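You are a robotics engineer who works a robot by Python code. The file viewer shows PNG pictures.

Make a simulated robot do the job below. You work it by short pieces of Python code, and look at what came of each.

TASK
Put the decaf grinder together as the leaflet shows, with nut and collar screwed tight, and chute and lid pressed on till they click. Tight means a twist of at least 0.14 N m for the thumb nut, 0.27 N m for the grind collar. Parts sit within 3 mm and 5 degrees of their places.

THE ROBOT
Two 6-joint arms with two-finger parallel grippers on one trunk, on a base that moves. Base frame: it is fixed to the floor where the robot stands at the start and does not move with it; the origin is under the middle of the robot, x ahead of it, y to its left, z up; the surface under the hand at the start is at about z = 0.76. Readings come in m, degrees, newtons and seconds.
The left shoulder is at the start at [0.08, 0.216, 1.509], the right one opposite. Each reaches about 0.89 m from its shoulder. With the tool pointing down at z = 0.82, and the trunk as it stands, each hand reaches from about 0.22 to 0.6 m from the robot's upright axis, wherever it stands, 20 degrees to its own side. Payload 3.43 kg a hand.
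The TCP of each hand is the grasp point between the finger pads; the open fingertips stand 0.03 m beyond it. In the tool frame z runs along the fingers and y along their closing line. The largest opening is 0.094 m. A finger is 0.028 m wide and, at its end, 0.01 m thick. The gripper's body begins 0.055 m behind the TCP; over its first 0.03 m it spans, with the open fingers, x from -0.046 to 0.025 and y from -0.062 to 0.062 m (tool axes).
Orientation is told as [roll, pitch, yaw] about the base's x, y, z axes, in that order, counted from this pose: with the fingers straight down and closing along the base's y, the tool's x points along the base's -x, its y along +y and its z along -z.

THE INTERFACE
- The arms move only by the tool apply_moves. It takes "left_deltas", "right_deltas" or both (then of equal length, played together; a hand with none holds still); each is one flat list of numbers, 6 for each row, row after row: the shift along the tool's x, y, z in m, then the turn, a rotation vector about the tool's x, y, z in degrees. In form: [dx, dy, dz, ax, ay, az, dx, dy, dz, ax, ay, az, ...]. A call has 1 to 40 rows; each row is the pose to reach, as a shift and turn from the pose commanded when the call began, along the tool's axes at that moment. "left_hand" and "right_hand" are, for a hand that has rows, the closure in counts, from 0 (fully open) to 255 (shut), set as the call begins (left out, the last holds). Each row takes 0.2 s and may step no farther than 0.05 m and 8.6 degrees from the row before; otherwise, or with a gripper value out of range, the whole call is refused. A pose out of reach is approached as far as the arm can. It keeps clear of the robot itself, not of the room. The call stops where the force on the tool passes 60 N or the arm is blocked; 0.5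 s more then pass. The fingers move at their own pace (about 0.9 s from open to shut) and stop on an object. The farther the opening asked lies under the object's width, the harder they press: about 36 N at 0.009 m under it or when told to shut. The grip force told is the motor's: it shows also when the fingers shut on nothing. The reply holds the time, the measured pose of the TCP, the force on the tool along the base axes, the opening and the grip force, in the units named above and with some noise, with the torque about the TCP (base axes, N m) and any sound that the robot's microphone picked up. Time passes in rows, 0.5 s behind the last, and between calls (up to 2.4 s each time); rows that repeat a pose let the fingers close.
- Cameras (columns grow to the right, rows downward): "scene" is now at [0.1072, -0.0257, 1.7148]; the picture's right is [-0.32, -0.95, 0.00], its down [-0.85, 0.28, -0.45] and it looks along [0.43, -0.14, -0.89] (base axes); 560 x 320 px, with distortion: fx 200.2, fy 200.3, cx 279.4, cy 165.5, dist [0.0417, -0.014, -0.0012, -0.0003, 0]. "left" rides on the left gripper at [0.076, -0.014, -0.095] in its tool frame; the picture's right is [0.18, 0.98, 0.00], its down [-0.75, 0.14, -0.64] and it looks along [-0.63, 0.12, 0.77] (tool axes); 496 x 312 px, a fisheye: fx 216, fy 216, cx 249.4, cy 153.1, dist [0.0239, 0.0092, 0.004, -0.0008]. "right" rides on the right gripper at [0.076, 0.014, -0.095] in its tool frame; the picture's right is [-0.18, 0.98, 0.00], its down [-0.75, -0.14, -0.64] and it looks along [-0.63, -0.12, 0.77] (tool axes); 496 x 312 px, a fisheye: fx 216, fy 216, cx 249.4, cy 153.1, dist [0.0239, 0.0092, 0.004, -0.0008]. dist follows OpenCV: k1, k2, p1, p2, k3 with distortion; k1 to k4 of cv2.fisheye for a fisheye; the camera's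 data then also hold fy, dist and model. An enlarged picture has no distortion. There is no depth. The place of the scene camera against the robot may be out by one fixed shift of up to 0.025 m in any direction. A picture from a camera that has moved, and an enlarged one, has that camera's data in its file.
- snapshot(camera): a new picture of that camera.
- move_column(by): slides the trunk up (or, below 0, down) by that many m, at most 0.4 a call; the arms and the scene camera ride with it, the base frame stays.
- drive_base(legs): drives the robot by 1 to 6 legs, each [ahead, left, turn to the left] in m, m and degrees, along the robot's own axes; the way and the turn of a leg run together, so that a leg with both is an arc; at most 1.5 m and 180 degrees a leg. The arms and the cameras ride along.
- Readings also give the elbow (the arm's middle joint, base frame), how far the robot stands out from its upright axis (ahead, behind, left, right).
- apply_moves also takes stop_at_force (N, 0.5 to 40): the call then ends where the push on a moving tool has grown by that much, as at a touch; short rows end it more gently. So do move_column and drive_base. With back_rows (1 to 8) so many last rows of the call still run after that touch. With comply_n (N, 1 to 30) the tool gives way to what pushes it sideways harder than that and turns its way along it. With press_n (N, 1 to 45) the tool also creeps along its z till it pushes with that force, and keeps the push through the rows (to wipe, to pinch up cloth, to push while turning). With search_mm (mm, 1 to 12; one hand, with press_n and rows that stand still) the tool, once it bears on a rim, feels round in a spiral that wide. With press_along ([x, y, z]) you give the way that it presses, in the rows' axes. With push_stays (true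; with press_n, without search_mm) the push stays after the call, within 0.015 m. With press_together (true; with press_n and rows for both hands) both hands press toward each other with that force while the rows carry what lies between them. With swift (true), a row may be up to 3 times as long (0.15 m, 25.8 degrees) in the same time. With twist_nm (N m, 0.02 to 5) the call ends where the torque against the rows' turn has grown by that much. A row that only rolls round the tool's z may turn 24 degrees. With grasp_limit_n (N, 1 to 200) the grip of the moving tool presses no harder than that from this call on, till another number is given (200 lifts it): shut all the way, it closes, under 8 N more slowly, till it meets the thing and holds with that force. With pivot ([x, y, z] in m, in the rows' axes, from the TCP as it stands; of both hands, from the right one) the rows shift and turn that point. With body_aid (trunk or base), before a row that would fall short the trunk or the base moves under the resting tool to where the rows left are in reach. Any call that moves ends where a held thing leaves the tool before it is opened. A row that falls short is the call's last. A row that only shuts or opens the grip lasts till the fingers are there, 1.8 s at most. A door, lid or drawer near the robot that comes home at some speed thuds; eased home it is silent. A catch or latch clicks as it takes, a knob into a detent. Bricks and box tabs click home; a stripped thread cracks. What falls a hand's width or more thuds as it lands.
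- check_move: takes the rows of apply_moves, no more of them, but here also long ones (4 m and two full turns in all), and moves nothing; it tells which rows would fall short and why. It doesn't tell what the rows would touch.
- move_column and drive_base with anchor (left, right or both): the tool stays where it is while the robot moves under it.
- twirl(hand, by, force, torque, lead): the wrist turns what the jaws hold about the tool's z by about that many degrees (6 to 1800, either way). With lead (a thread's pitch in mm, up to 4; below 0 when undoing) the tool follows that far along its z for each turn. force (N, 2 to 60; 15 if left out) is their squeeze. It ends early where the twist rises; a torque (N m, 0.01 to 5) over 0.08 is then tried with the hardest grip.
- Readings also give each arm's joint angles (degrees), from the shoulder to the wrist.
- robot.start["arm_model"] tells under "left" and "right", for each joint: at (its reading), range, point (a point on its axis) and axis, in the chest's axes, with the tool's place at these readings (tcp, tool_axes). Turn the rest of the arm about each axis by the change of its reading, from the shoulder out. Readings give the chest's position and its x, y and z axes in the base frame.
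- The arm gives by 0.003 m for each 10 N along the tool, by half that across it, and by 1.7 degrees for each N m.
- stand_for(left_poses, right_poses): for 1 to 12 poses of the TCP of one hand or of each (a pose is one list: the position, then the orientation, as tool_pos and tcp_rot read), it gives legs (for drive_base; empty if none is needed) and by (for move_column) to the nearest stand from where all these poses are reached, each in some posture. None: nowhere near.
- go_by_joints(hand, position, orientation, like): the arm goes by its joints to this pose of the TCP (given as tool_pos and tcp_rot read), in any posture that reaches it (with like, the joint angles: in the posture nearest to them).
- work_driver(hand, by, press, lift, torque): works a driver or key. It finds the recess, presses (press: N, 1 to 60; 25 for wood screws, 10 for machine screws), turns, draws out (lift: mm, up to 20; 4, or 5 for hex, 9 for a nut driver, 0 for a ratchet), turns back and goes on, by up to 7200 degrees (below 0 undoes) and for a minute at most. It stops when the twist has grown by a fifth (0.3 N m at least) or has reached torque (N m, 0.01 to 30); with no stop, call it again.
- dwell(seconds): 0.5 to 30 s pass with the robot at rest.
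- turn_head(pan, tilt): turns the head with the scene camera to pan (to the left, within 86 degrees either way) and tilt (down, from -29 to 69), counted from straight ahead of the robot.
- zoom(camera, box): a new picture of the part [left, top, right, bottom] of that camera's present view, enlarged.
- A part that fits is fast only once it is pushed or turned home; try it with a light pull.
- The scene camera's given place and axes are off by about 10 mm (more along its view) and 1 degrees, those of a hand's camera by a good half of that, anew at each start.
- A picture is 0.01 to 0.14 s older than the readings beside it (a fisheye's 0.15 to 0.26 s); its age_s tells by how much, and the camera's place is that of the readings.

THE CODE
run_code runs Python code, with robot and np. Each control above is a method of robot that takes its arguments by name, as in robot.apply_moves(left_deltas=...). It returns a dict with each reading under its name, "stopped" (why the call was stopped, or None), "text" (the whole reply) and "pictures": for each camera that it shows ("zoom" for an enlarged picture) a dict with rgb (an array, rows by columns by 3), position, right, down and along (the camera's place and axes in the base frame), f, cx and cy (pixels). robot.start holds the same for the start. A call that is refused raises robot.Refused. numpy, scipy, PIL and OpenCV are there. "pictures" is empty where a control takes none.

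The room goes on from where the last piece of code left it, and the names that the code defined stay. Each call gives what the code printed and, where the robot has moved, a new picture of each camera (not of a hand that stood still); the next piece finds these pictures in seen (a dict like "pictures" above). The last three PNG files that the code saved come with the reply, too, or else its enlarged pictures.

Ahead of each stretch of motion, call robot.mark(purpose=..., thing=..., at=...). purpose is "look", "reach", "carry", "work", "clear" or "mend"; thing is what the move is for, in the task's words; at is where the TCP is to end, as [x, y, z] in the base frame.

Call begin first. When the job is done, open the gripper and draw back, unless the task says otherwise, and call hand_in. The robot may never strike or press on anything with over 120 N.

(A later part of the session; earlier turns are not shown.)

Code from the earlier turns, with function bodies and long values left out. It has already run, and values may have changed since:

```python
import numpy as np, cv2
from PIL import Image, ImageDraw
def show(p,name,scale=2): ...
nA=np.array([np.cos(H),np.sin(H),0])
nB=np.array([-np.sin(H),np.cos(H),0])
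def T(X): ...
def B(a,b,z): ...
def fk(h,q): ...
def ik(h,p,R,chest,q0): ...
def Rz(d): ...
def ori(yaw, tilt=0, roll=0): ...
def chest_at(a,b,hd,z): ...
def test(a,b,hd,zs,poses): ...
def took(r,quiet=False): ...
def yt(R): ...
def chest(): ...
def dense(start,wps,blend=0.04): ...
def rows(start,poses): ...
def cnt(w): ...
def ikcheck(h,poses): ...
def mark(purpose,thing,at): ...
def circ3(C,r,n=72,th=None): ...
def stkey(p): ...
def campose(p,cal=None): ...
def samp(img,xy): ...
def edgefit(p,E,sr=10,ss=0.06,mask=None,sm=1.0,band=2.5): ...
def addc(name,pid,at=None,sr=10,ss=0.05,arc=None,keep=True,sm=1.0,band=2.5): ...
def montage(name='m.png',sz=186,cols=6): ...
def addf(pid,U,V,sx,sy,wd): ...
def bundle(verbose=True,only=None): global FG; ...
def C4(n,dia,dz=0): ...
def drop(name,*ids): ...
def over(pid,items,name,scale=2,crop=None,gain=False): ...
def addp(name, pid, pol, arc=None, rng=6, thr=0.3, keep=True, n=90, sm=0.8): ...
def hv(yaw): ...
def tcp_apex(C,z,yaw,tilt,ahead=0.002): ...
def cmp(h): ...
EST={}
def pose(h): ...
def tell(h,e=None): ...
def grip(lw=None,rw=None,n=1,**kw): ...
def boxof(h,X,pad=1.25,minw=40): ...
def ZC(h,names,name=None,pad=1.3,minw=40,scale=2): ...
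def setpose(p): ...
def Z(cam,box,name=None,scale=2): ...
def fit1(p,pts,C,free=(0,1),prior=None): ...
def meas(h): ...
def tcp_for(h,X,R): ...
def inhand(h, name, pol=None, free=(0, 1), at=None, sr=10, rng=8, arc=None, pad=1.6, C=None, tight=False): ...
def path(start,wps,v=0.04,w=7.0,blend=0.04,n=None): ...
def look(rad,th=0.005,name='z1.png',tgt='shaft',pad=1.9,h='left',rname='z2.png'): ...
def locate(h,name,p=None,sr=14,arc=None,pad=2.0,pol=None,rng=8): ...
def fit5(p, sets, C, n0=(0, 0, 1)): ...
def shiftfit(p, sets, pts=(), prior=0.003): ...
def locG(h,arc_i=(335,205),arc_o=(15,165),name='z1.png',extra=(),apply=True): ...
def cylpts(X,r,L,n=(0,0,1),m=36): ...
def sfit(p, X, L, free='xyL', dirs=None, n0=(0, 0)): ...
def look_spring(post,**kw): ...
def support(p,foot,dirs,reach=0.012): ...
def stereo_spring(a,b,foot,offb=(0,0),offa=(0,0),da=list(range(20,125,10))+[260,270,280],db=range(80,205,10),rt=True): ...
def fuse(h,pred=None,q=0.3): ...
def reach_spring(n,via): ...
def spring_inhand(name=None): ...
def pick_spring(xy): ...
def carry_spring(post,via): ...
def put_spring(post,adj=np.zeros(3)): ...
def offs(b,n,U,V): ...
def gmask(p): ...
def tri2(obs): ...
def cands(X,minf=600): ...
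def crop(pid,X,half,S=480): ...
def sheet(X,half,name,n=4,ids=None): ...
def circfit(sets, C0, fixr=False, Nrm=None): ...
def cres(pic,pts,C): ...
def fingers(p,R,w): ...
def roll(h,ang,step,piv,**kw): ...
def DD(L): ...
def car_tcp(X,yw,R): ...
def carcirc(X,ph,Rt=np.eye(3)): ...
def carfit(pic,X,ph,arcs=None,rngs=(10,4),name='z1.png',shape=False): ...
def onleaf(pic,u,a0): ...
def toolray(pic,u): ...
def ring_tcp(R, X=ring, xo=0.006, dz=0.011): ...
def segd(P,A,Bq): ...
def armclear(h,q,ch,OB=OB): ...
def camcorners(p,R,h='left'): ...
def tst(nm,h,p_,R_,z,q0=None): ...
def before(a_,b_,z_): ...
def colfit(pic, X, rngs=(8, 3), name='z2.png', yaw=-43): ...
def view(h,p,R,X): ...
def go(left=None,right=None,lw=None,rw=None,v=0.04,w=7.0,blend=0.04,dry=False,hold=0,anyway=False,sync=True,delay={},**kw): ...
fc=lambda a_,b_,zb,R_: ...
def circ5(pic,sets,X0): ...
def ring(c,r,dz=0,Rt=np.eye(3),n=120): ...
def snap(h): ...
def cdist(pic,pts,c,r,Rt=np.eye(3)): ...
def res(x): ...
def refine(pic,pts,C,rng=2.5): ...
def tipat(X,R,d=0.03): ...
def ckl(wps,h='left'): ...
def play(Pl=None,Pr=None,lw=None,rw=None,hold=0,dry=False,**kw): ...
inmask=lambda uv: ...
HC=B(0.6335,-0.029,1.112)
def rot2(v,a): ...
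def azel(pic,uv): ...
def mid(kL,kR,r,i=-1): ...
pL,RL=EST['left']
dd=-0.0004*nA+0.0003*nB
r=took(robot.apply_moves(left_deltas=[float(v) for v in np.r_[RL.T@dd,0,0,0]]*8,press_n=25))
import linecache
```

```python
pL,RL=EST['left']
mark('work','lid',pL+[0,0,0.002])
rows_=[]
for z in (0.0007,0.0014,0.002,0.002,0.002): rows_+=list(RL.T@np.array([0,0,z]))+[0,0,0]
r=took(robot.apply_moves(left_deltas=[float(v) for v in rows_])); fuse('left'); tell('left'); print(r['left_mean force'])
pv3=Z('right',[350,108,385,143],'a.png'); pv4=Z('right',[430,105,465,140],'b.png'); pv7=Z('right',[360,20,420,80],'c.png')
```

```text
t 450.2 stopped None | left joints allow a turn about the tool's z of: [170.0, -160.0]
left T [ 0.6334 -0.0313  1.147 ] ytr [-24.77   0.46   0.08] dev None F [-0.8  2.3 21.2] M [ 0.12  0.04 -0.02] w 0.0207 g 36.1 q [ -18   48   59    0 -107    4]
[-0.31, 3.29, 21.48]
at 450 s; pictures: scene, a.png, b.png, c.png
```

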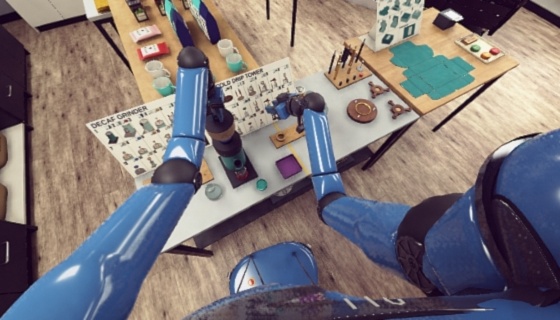

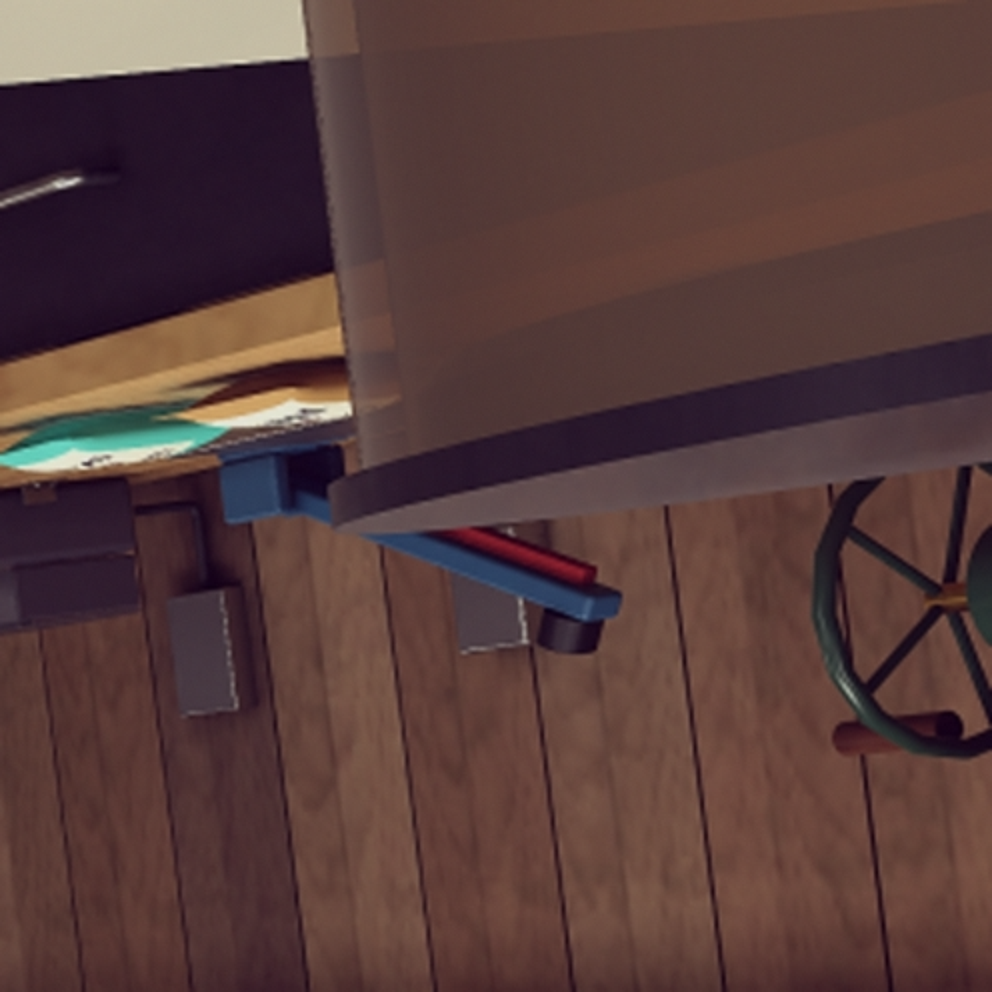

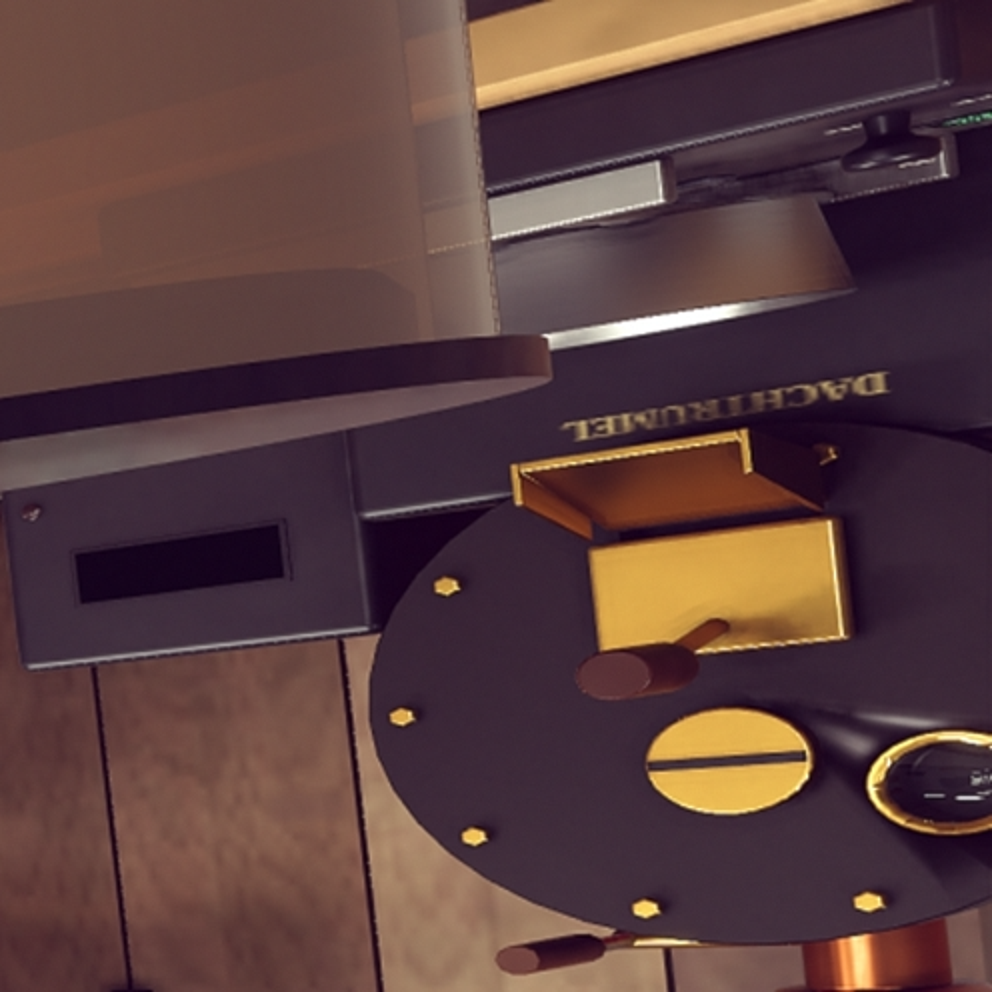

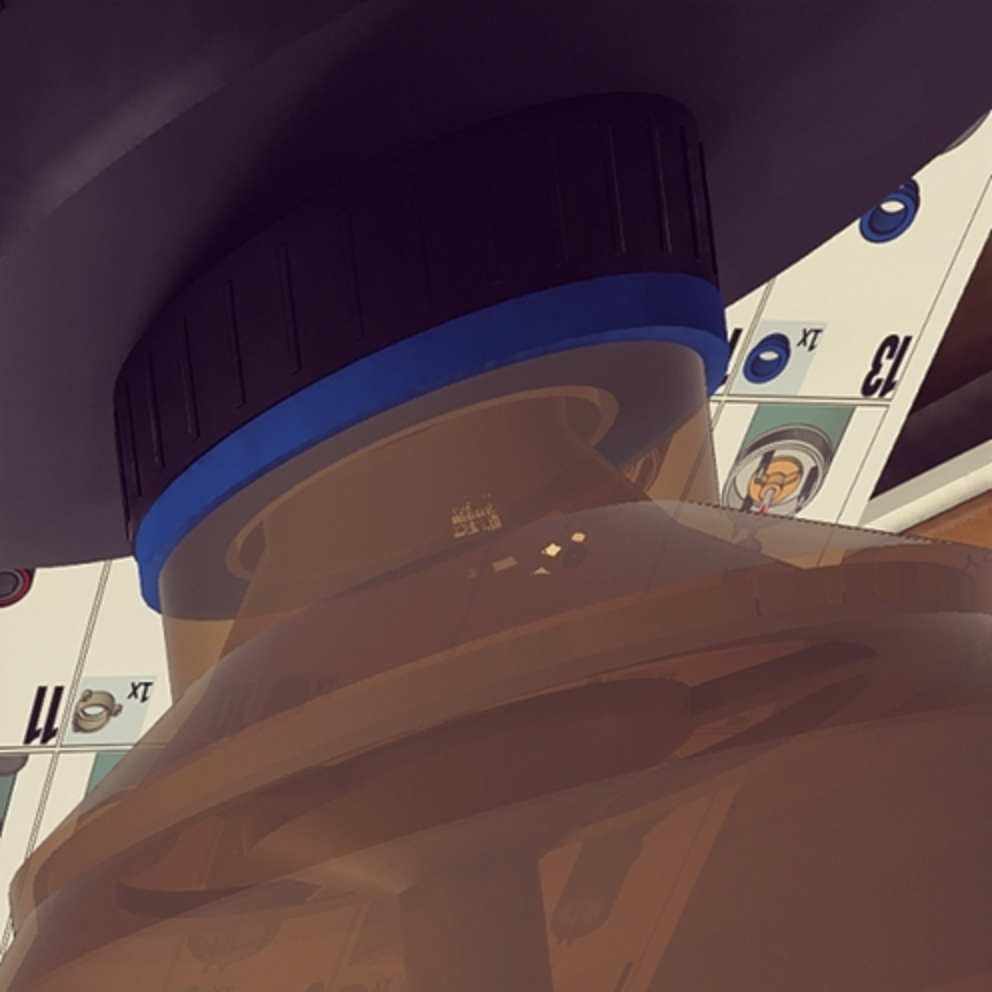

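```python
rows_=[]
for z in (0.003,0.006,0.009,0.011,0.011,0.011): rows_+=list(RL.T@np.array([0,0,z]))+[0,0,0]
r=took(robot.apply_moves(left_deltas=[float(v) for v in rows_])); fuse('left'); tell('left'); print(r['left_mean force'])
pv3=Z('right',[350,108,385,143],'a.png'); pv4=Z('right',[430,105,465,140],'b.png'); pv7=Z('right',[360,20,420,80],'c.png')
```

```text
t 451.5 stopped None | left joints allow a turn about the tool's z of: [170.0, -160.0]
left T [ 0.6335 -0.0305  1.1456] ytr [-25.28   0.1    0.15] dev None F [ 1.5 -0.2  2.8] M [-0.06 -0.22  0.01] w 0.0207 g 35.8 q [ -18   48   60    0 -108    3]
[0.74, -0.07, 2.59]
at 452 s; pictures: scene, a.png, b.png, c.png
```

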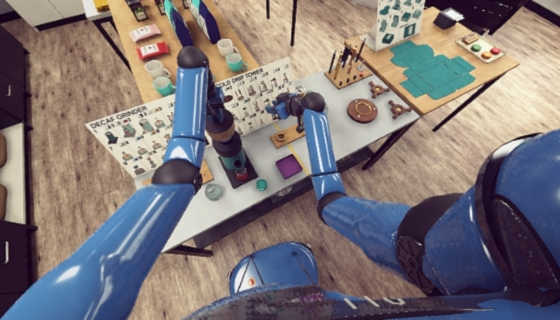

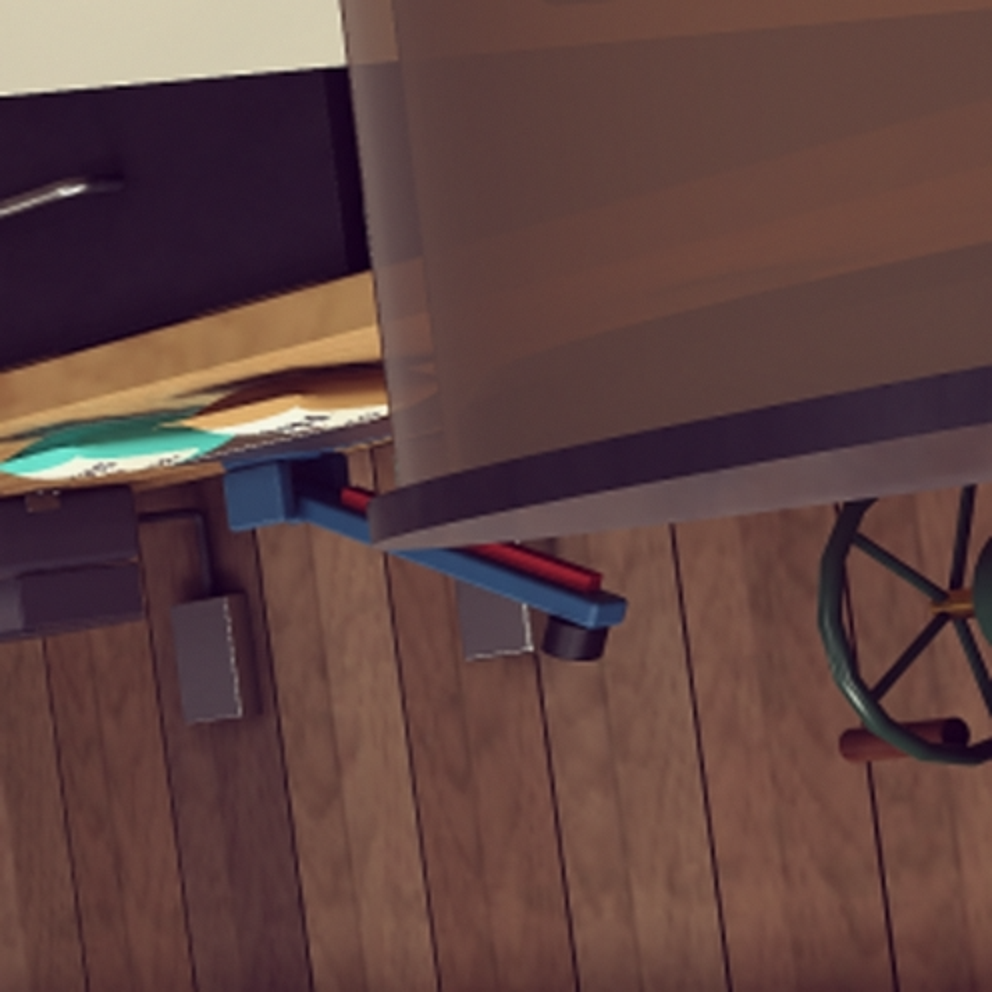

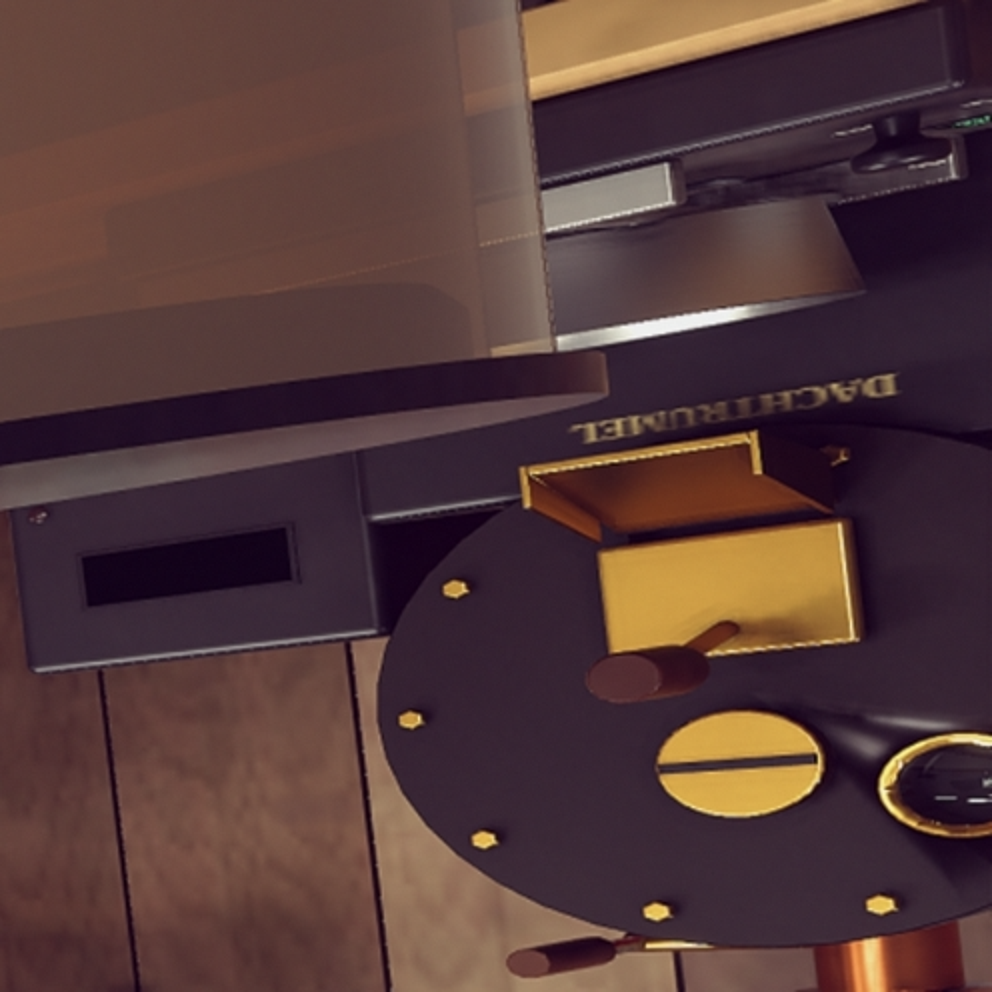

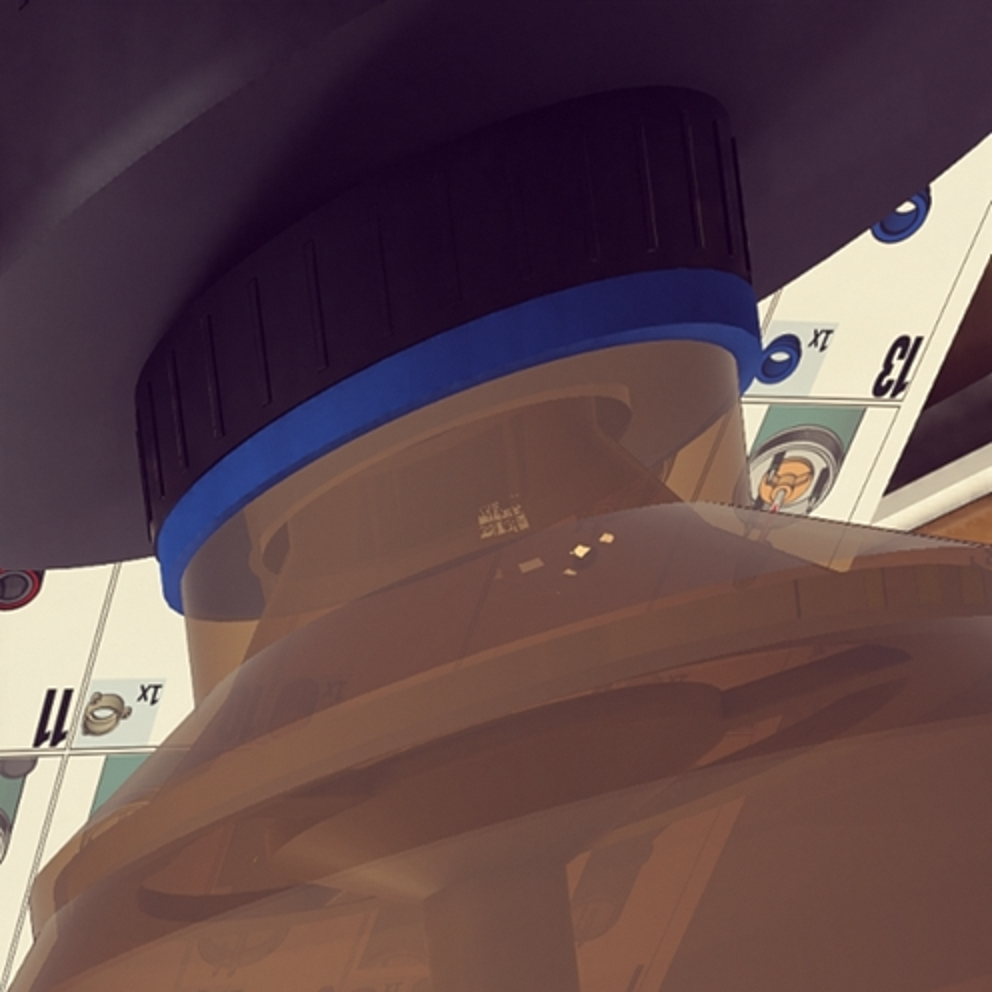

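```python
rows_=[]
for z in (0.002,0.0042,0.0042,0.0042): rows_+=list(RL.T@np.array([0,0,z]))+[0,0,0]
r=took(robot.apply_moves(left_deltas=[float(v) for v in rows_])); fuse('left'); tell('left'); print(r['left_mean force'])
pv3=Z('right',[350,108,385,143],'a.png'); pv4=Z('right',[430,105,465,140],'b.png'); pv7=Z('right',[360,20,420,80],'c.png')
```

```text
t 452.7 stopped None | left joints allow a turn about the tool's z of: [170.0, -160.0]
left T [ 0.6339 -0.0325  1.1488] ytr [-25.27  -0.34   0.16] dev None F [ 0.2 -0.1 -2.3] M [ 0.02 -0.01  0.02] w 0.0207 g 36.9 q [ -18   48   59    0 -108    4]
[0.08, -0.25, -2.07]
at 453 s; pictures: scene, a.png, b.png, c.png
```

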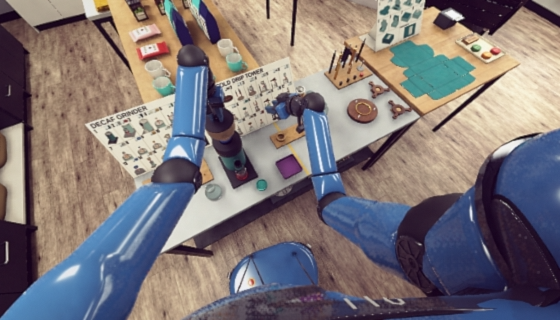

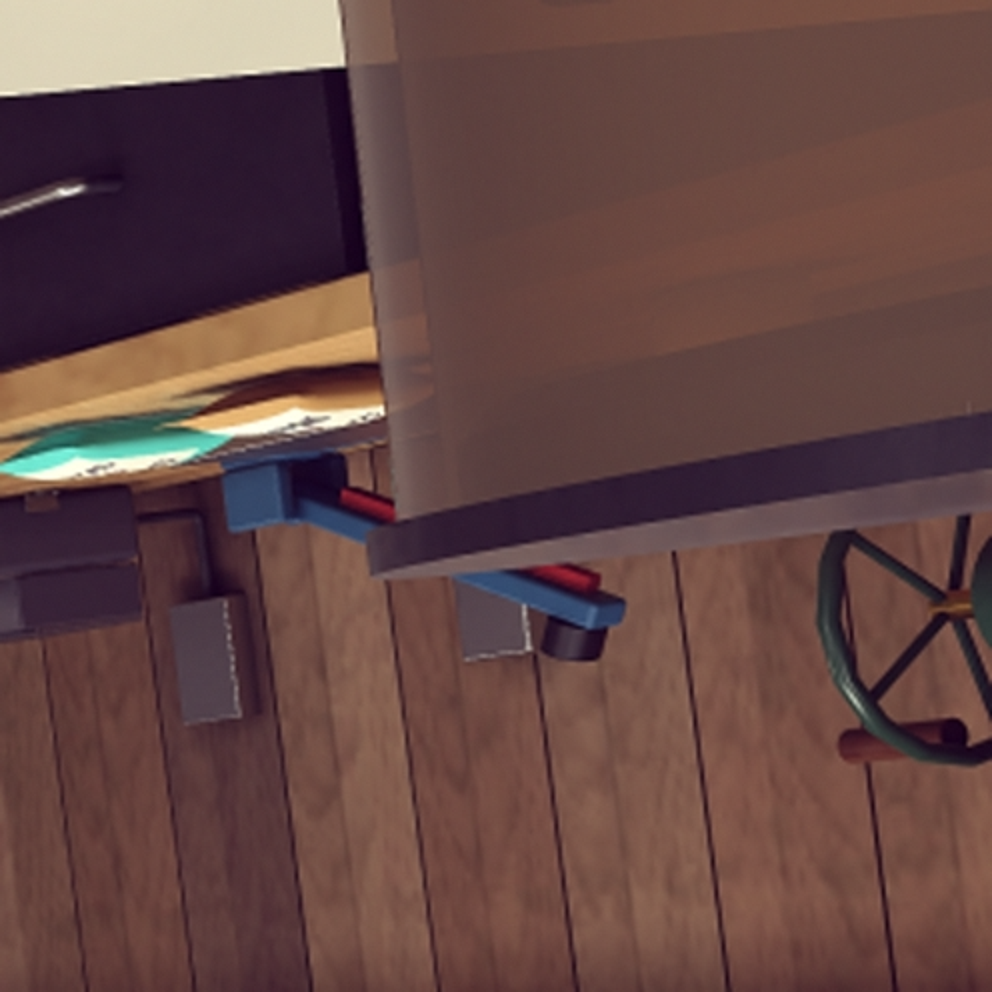

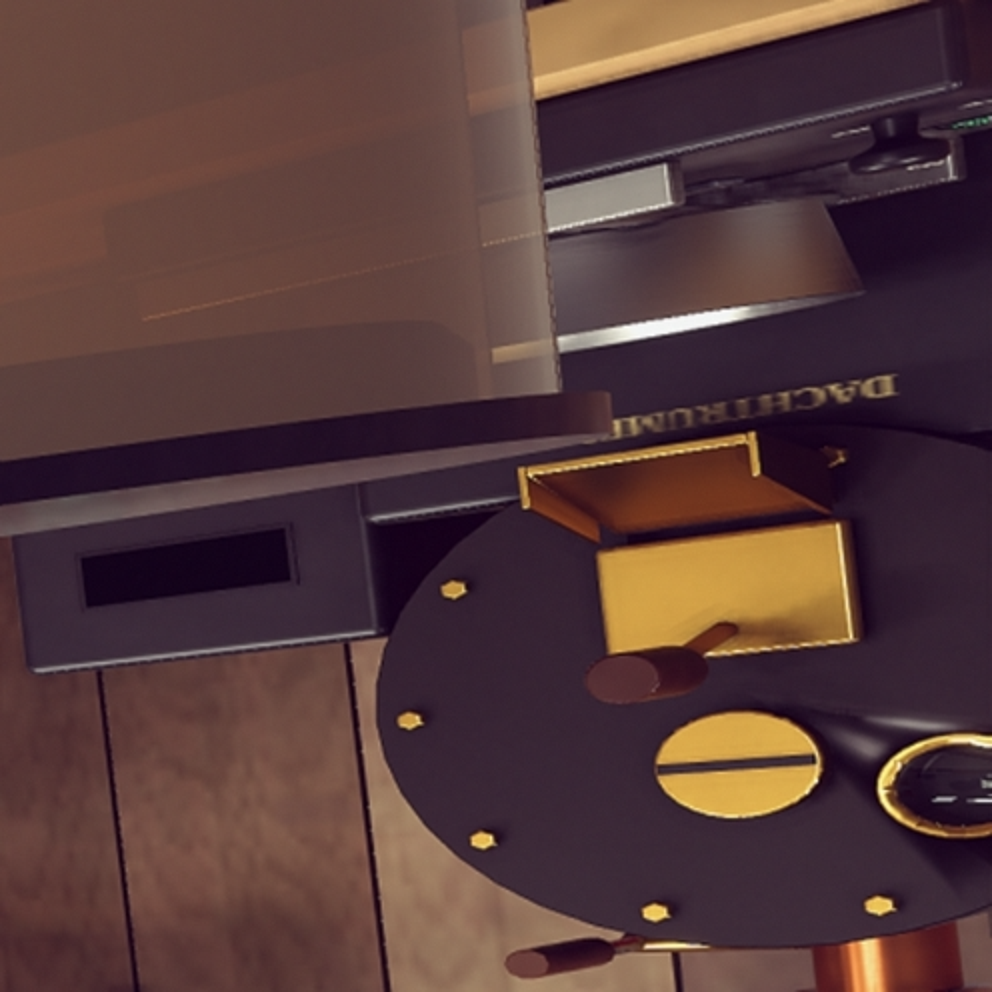

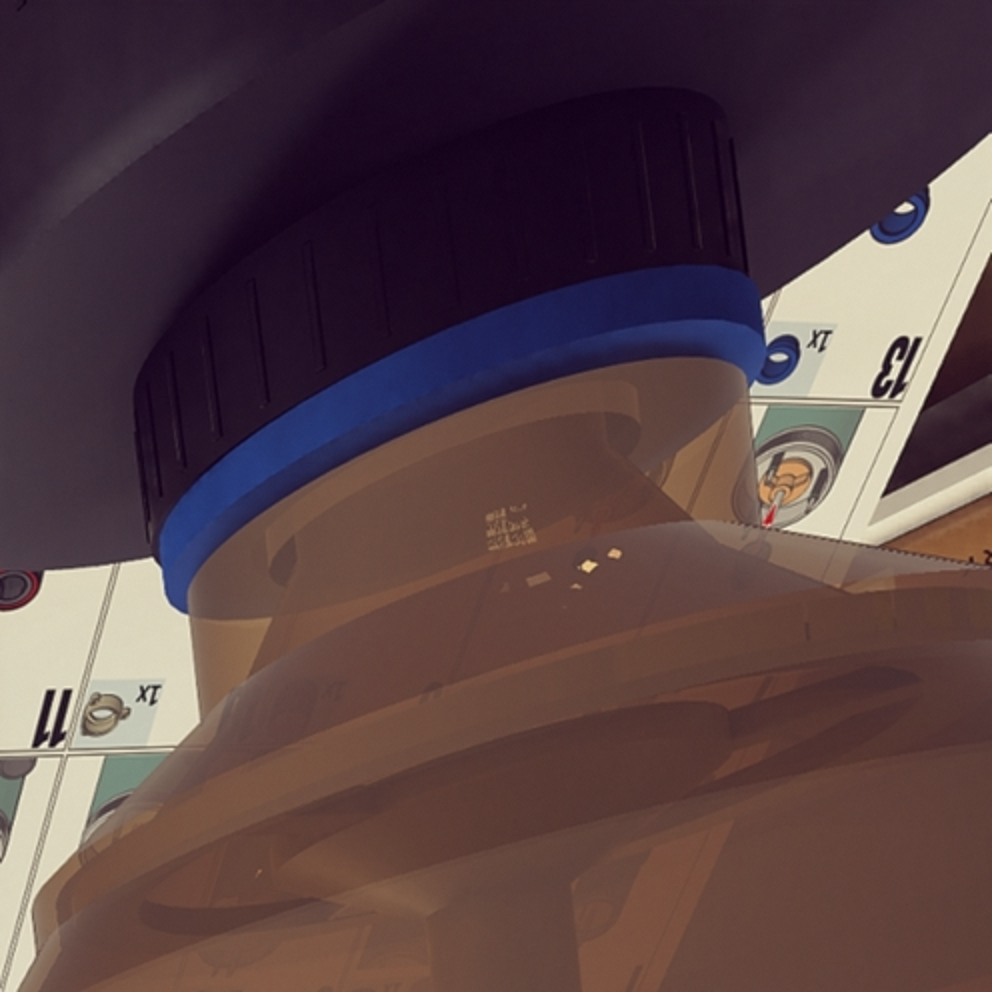

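```python
pL,RL=EST['left']
mark('work','lid',pL-[0,0,0.002])
rows_=[]
for z in (-0.002,-0.004,-0.004): rows_+=list(RL.T@np.array([0,0,z]))+[0,0,0]
r=took(robot.apply_moves(left_deltas=[float(v) for v in rows_])); fuse('left'); tell('left'); print(r.get('left_mean force'))
pv7=Z('right',[360,20,420,80],'c.png')
pL,RL=EST['left']
pE=B(0.50,0.22,1.12); RE=ori(-22,24)
P=[(pL+[0,0,0.001],RL)]*3+[(pL+[0,0,0.012],RL),(pL+[0,0,0.028],ori(-25,2)),(pL+[0,0,0.040]+0.004*nB,ori(-25,6))]
P+=path(P[-1],[(B(0.585,0.10,1.185),ori(-24,16),0.05),(pE,RE)],0.035,7,0.04)
A=play(Pl=P,dry=True); print(ikcheck('left',P)[0])
for p_,R_ in P[3:]:
    tp=p_+R_[:,2]*0.03; print(T(tp).round(3), round(np.linalg.norm((tp-HC)[:2]),3))
```

```text
t 453.6 stopped None | left joints allow a turn about the tool's z of: [170.0, -160.0]
left T [ 0.6345 -0.0306  1.1456] ytr [-25.2   -0.32   0.04] dev None F [-0.8 -0.1  3.1] M [0.02 0.07 0.01] w 0.0207 g 36.0 q [ -18   48   59    0 -108    4]
None
17 every row is in reach
3.2702376396354875
[ 0.634 -0.03   1.128] 0.002
[ 0.635 -0.031  1.144] 0.003
[ 0.637 -0.028  1.156] 0.004
[ 0.632 -0.013  1.156] 0.016
[0.62  0.019 1.156] 0.05
[0.609 0.052 1.156] 0.085
[0.595 0.084 1.153] 0.119
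[0.58  0.114 1.145] 0.153
[0.562 0.141 1.132] 0.184
[0.544 0.167 1.118] 0.216
[0.526 0.194 1.104] 0.247
[0.515 0.21  1.096] 0.266
[0.512 0.215 1.093] 0.272
[0.511 0.215 1.093] 0.273
at 454 s; pictures: scene, c.png
```

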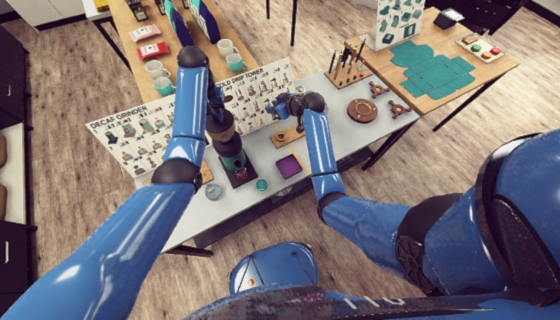

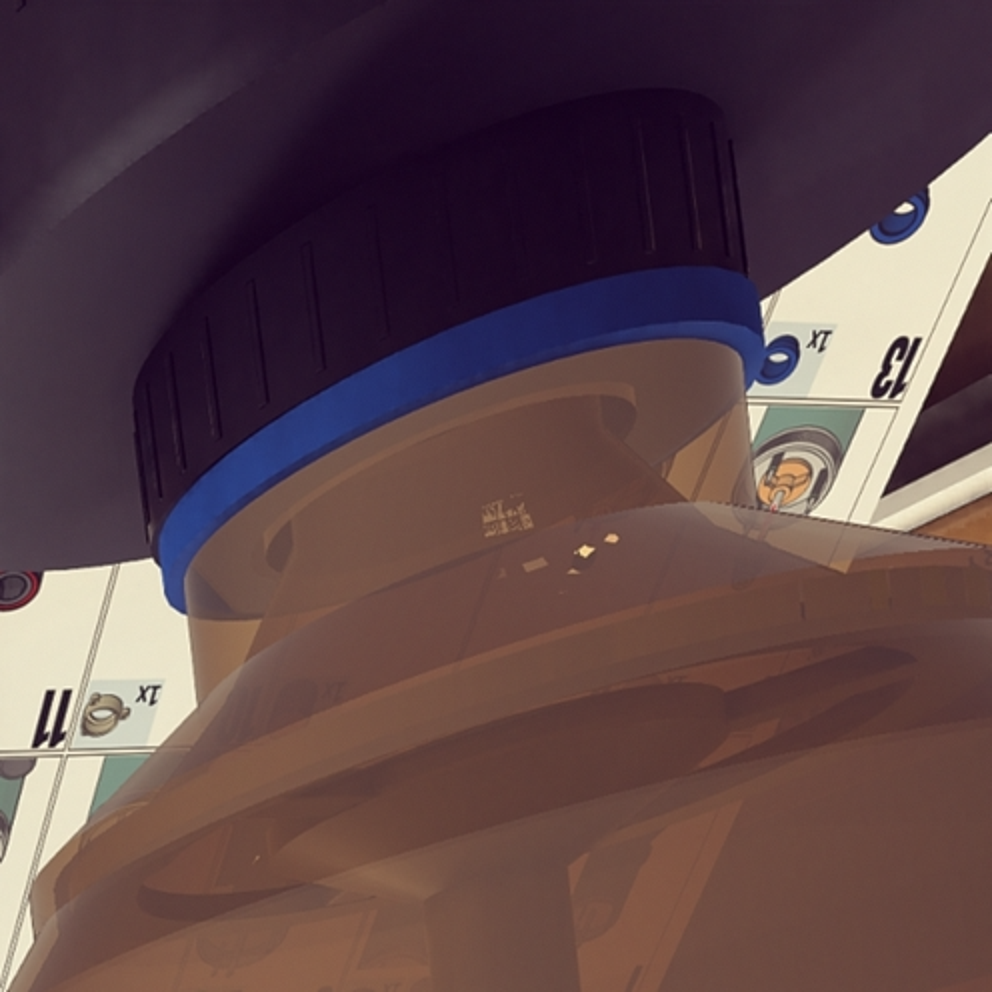

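```python
pE=B(0.50,0.22,1.12); RE=ori(-22,28)
P=[(pL+[0,0,0.001],RL)]*3+[(pL+[0,0,0.012],RL),(pL+[0,0,0.028],ori(-25,2)),(pL+[0,0,0.038]+0.004*nB,ori(-25,7))]
P+=path(P[-1],[(B(0.59,0.10,1.18),ori(-24,20),0.05),(pE,RE)],0.035,7,0.04)
print(ikcheck('left',P)[0])
mark('clear','lid',pE)
play(Pl=P,Pr=[EST['right']],lw=0.09,rw=0.075,hold=1,grasp_limit_n=200)
pv5=Z('right',[345,20,465,140],'a.png')
r=robot.zoom(camera='scene',box=[175,95,295,205]); show(r['pictures']['zoom'],'b.png')
pv7=Z('right',[360,20,420,80],'c.png')
```

```text
1.4333391769195363e-10
t 457.6 stopped None | left joints allow a turn about the tool's z of: [150.0, -180.0] ; right joints allow a turn about the tool's z of: [210.0, -130.0]
left T [0.499  0.2197 1.1201] ytr [-21.93  27.97  -0.01] dev [-2.5 -0.7  0.4] F [ 0.6 -0.5 -0.7] M [-0.03  0.01  0.02] w 0.0902 g 0.1 q [   9   -1  127   10 -100  -17]
right T [ 0.588  -0.2471  1.1183] ytr [20.29 51.97 -0.55] dev [ 2.5  0.3 -0.2] F [-0.8  0.5 -0.2] M [-0.01  0.02 -0.02] w 0.074 g 0.0 q [  8  14  97  31 -69 -38]
at 458 s; pictures: scene, right, left, a.png, b.png, c.png
```

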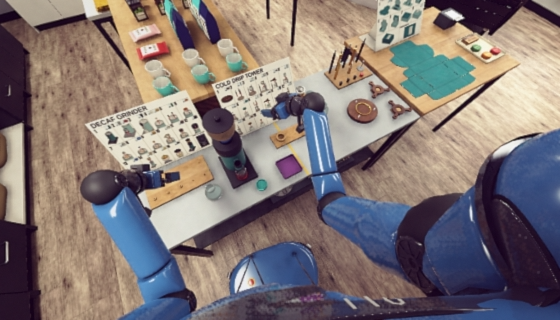

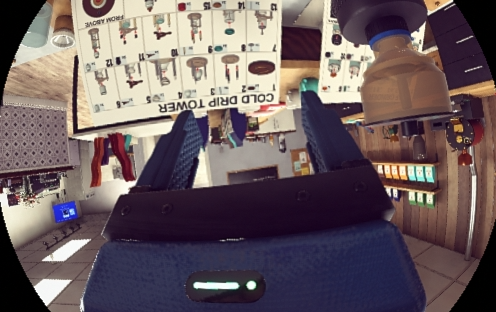

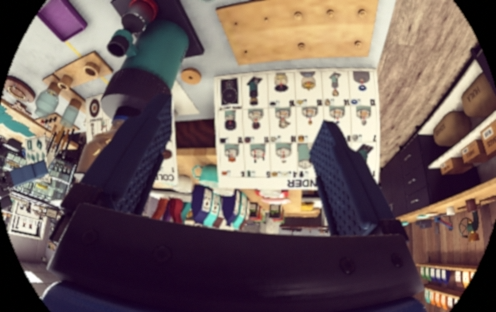

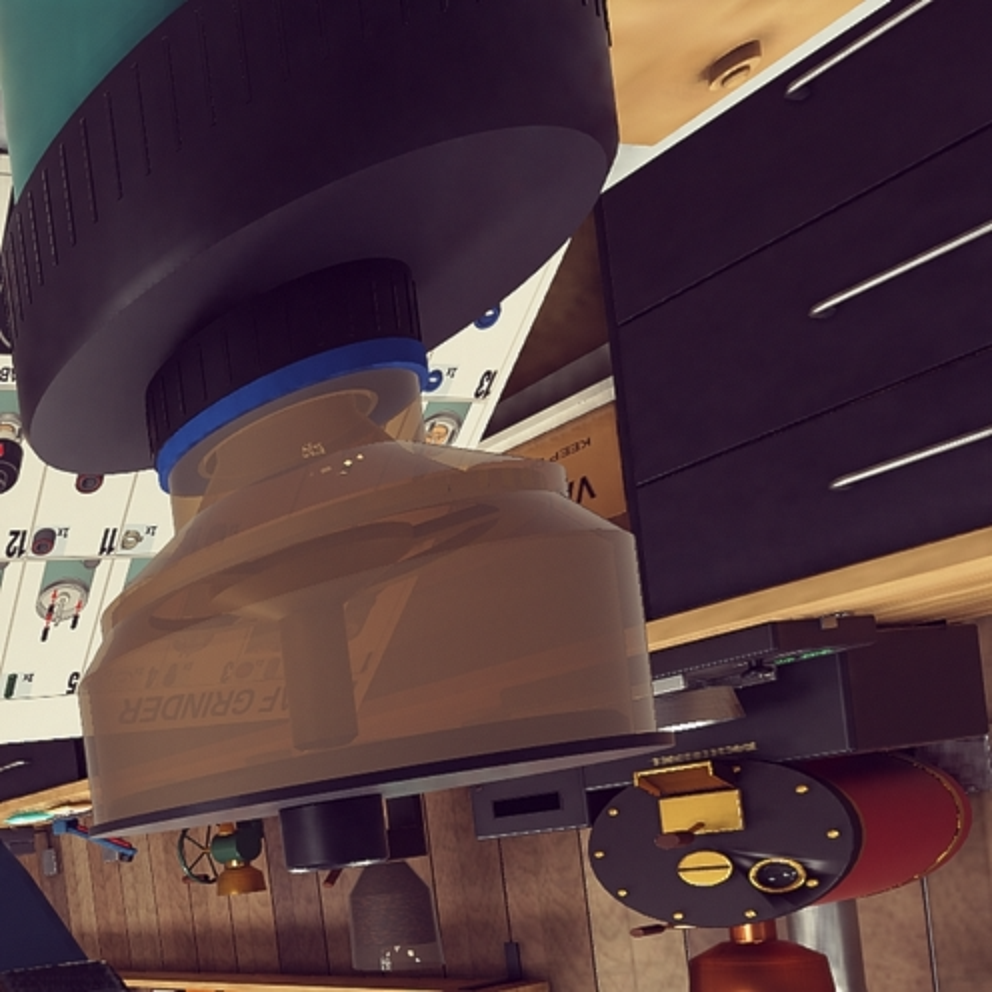

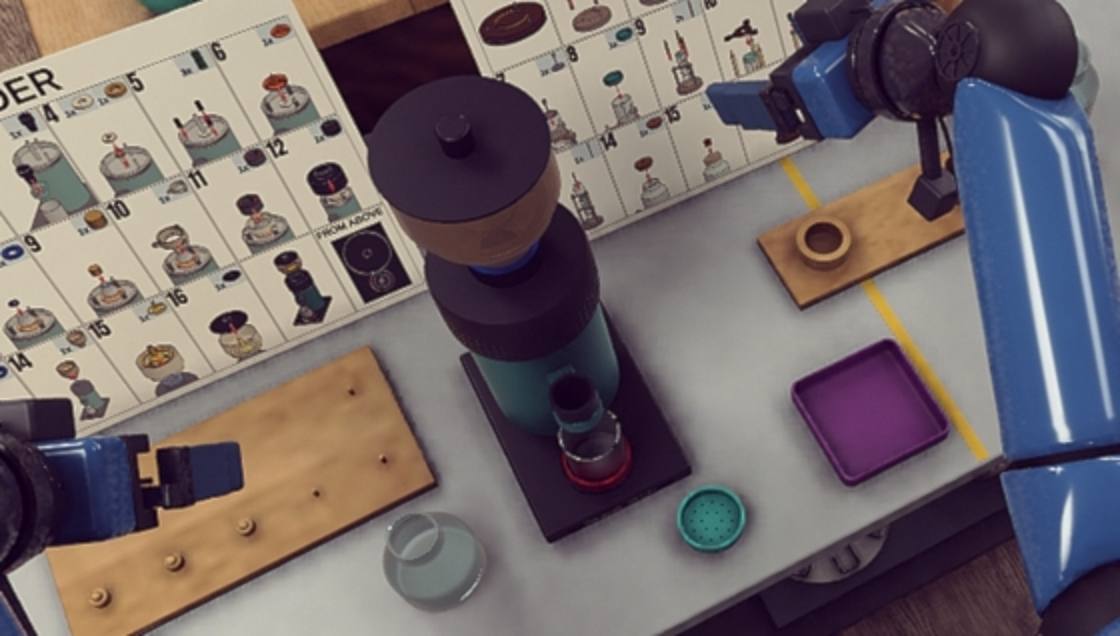

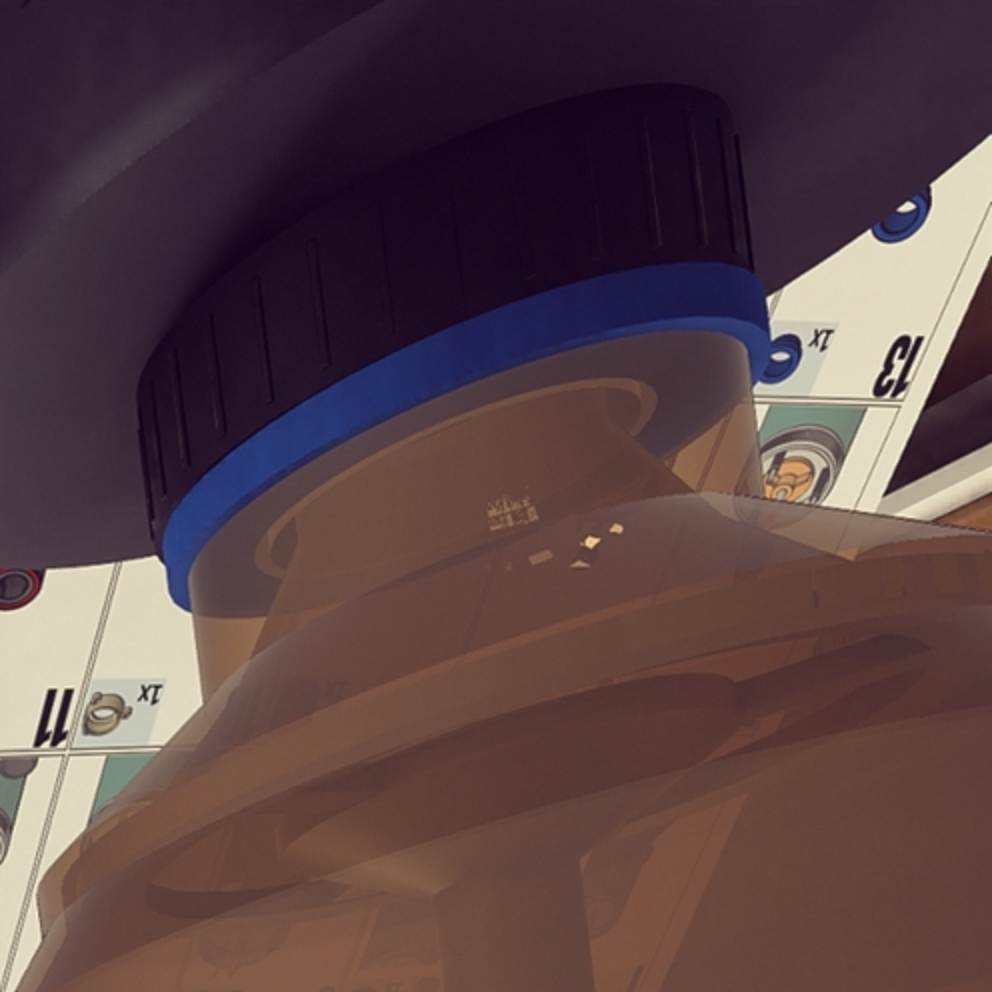

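```python
pz1=Z('left',[95,0,205,90],None); im=Image.fromarray(pz1['rgb'].astype(np.uint8)).rotate(180); im.resize((im.width*2,im.height*2),Image.BICUBIC).save('a.png')
r=robot.zoom(camera='scene',box=[85,90,215,185]); show(r['pictures']['zoom'],'b.png')
r=robot.zoom(camera='scene',box=[120,30,440,250]); show(r['pictures']['zoom'],'c.png')
```

```text
at 458 s; pictures: a.png, b.png, c.png
```

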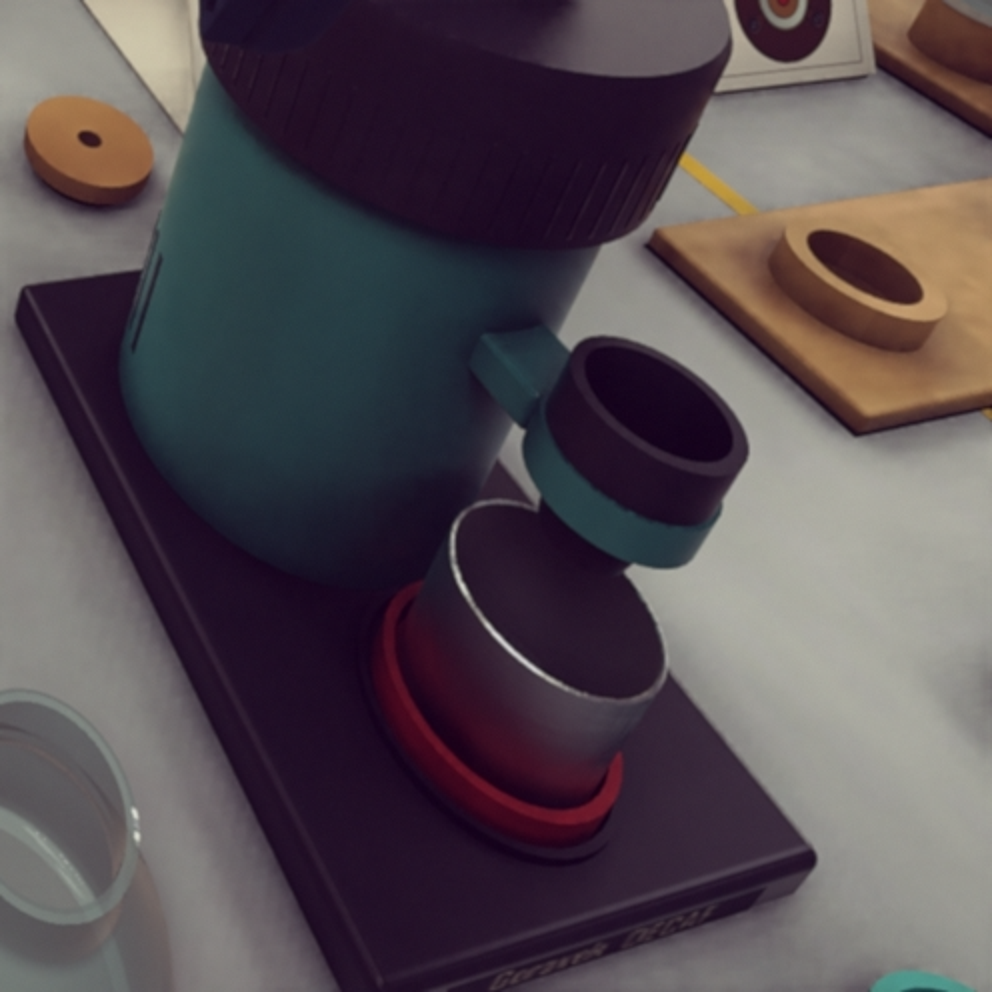

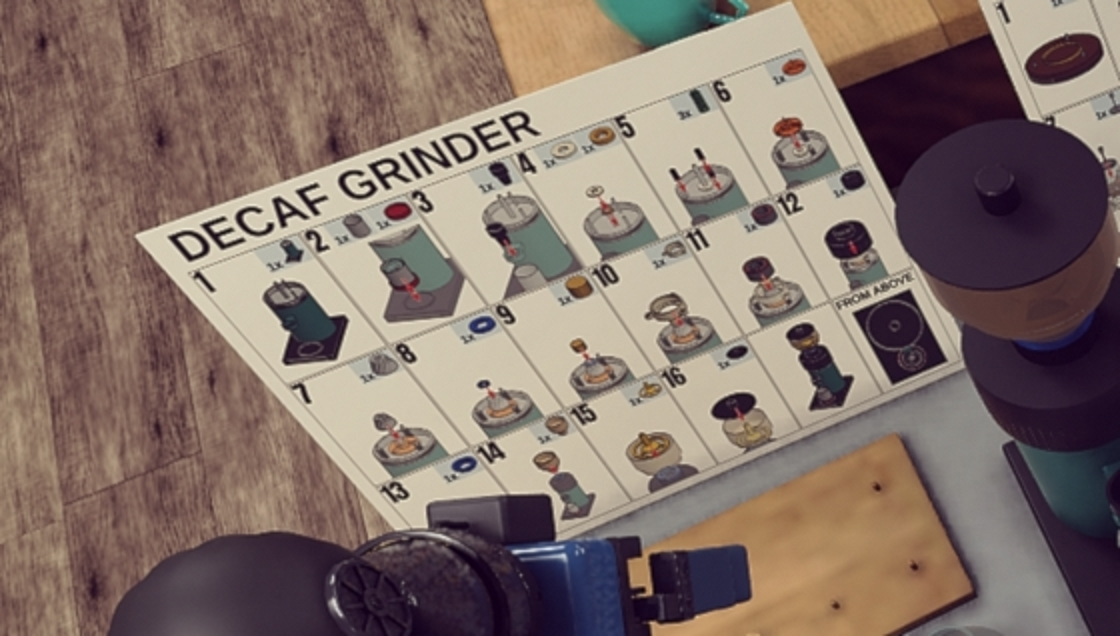

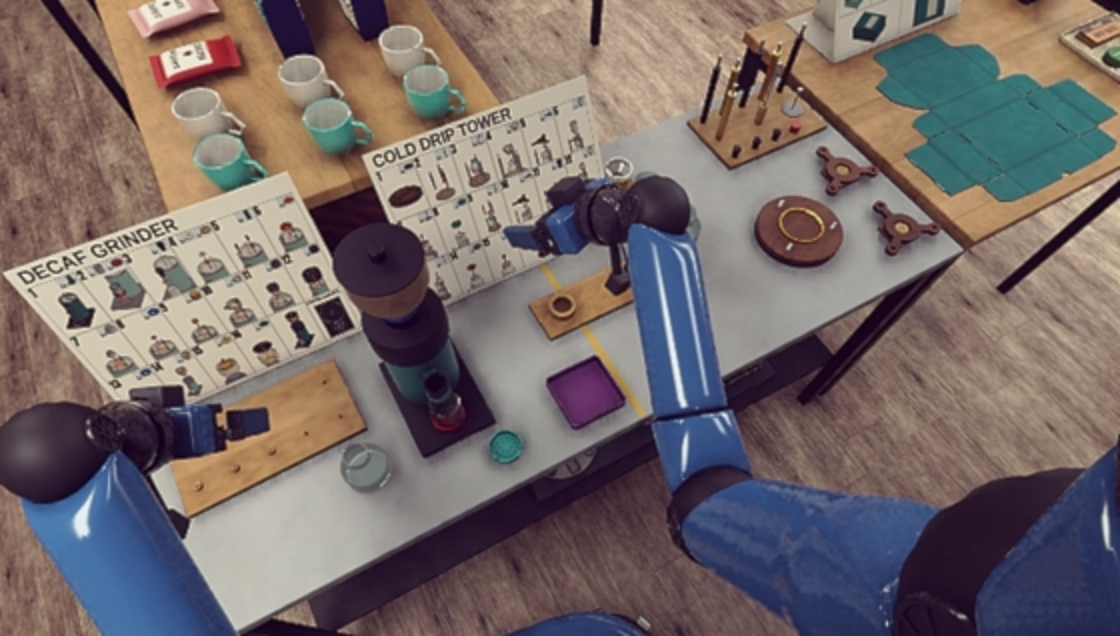

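Request:
hand_in()

```text
Handed in.
```

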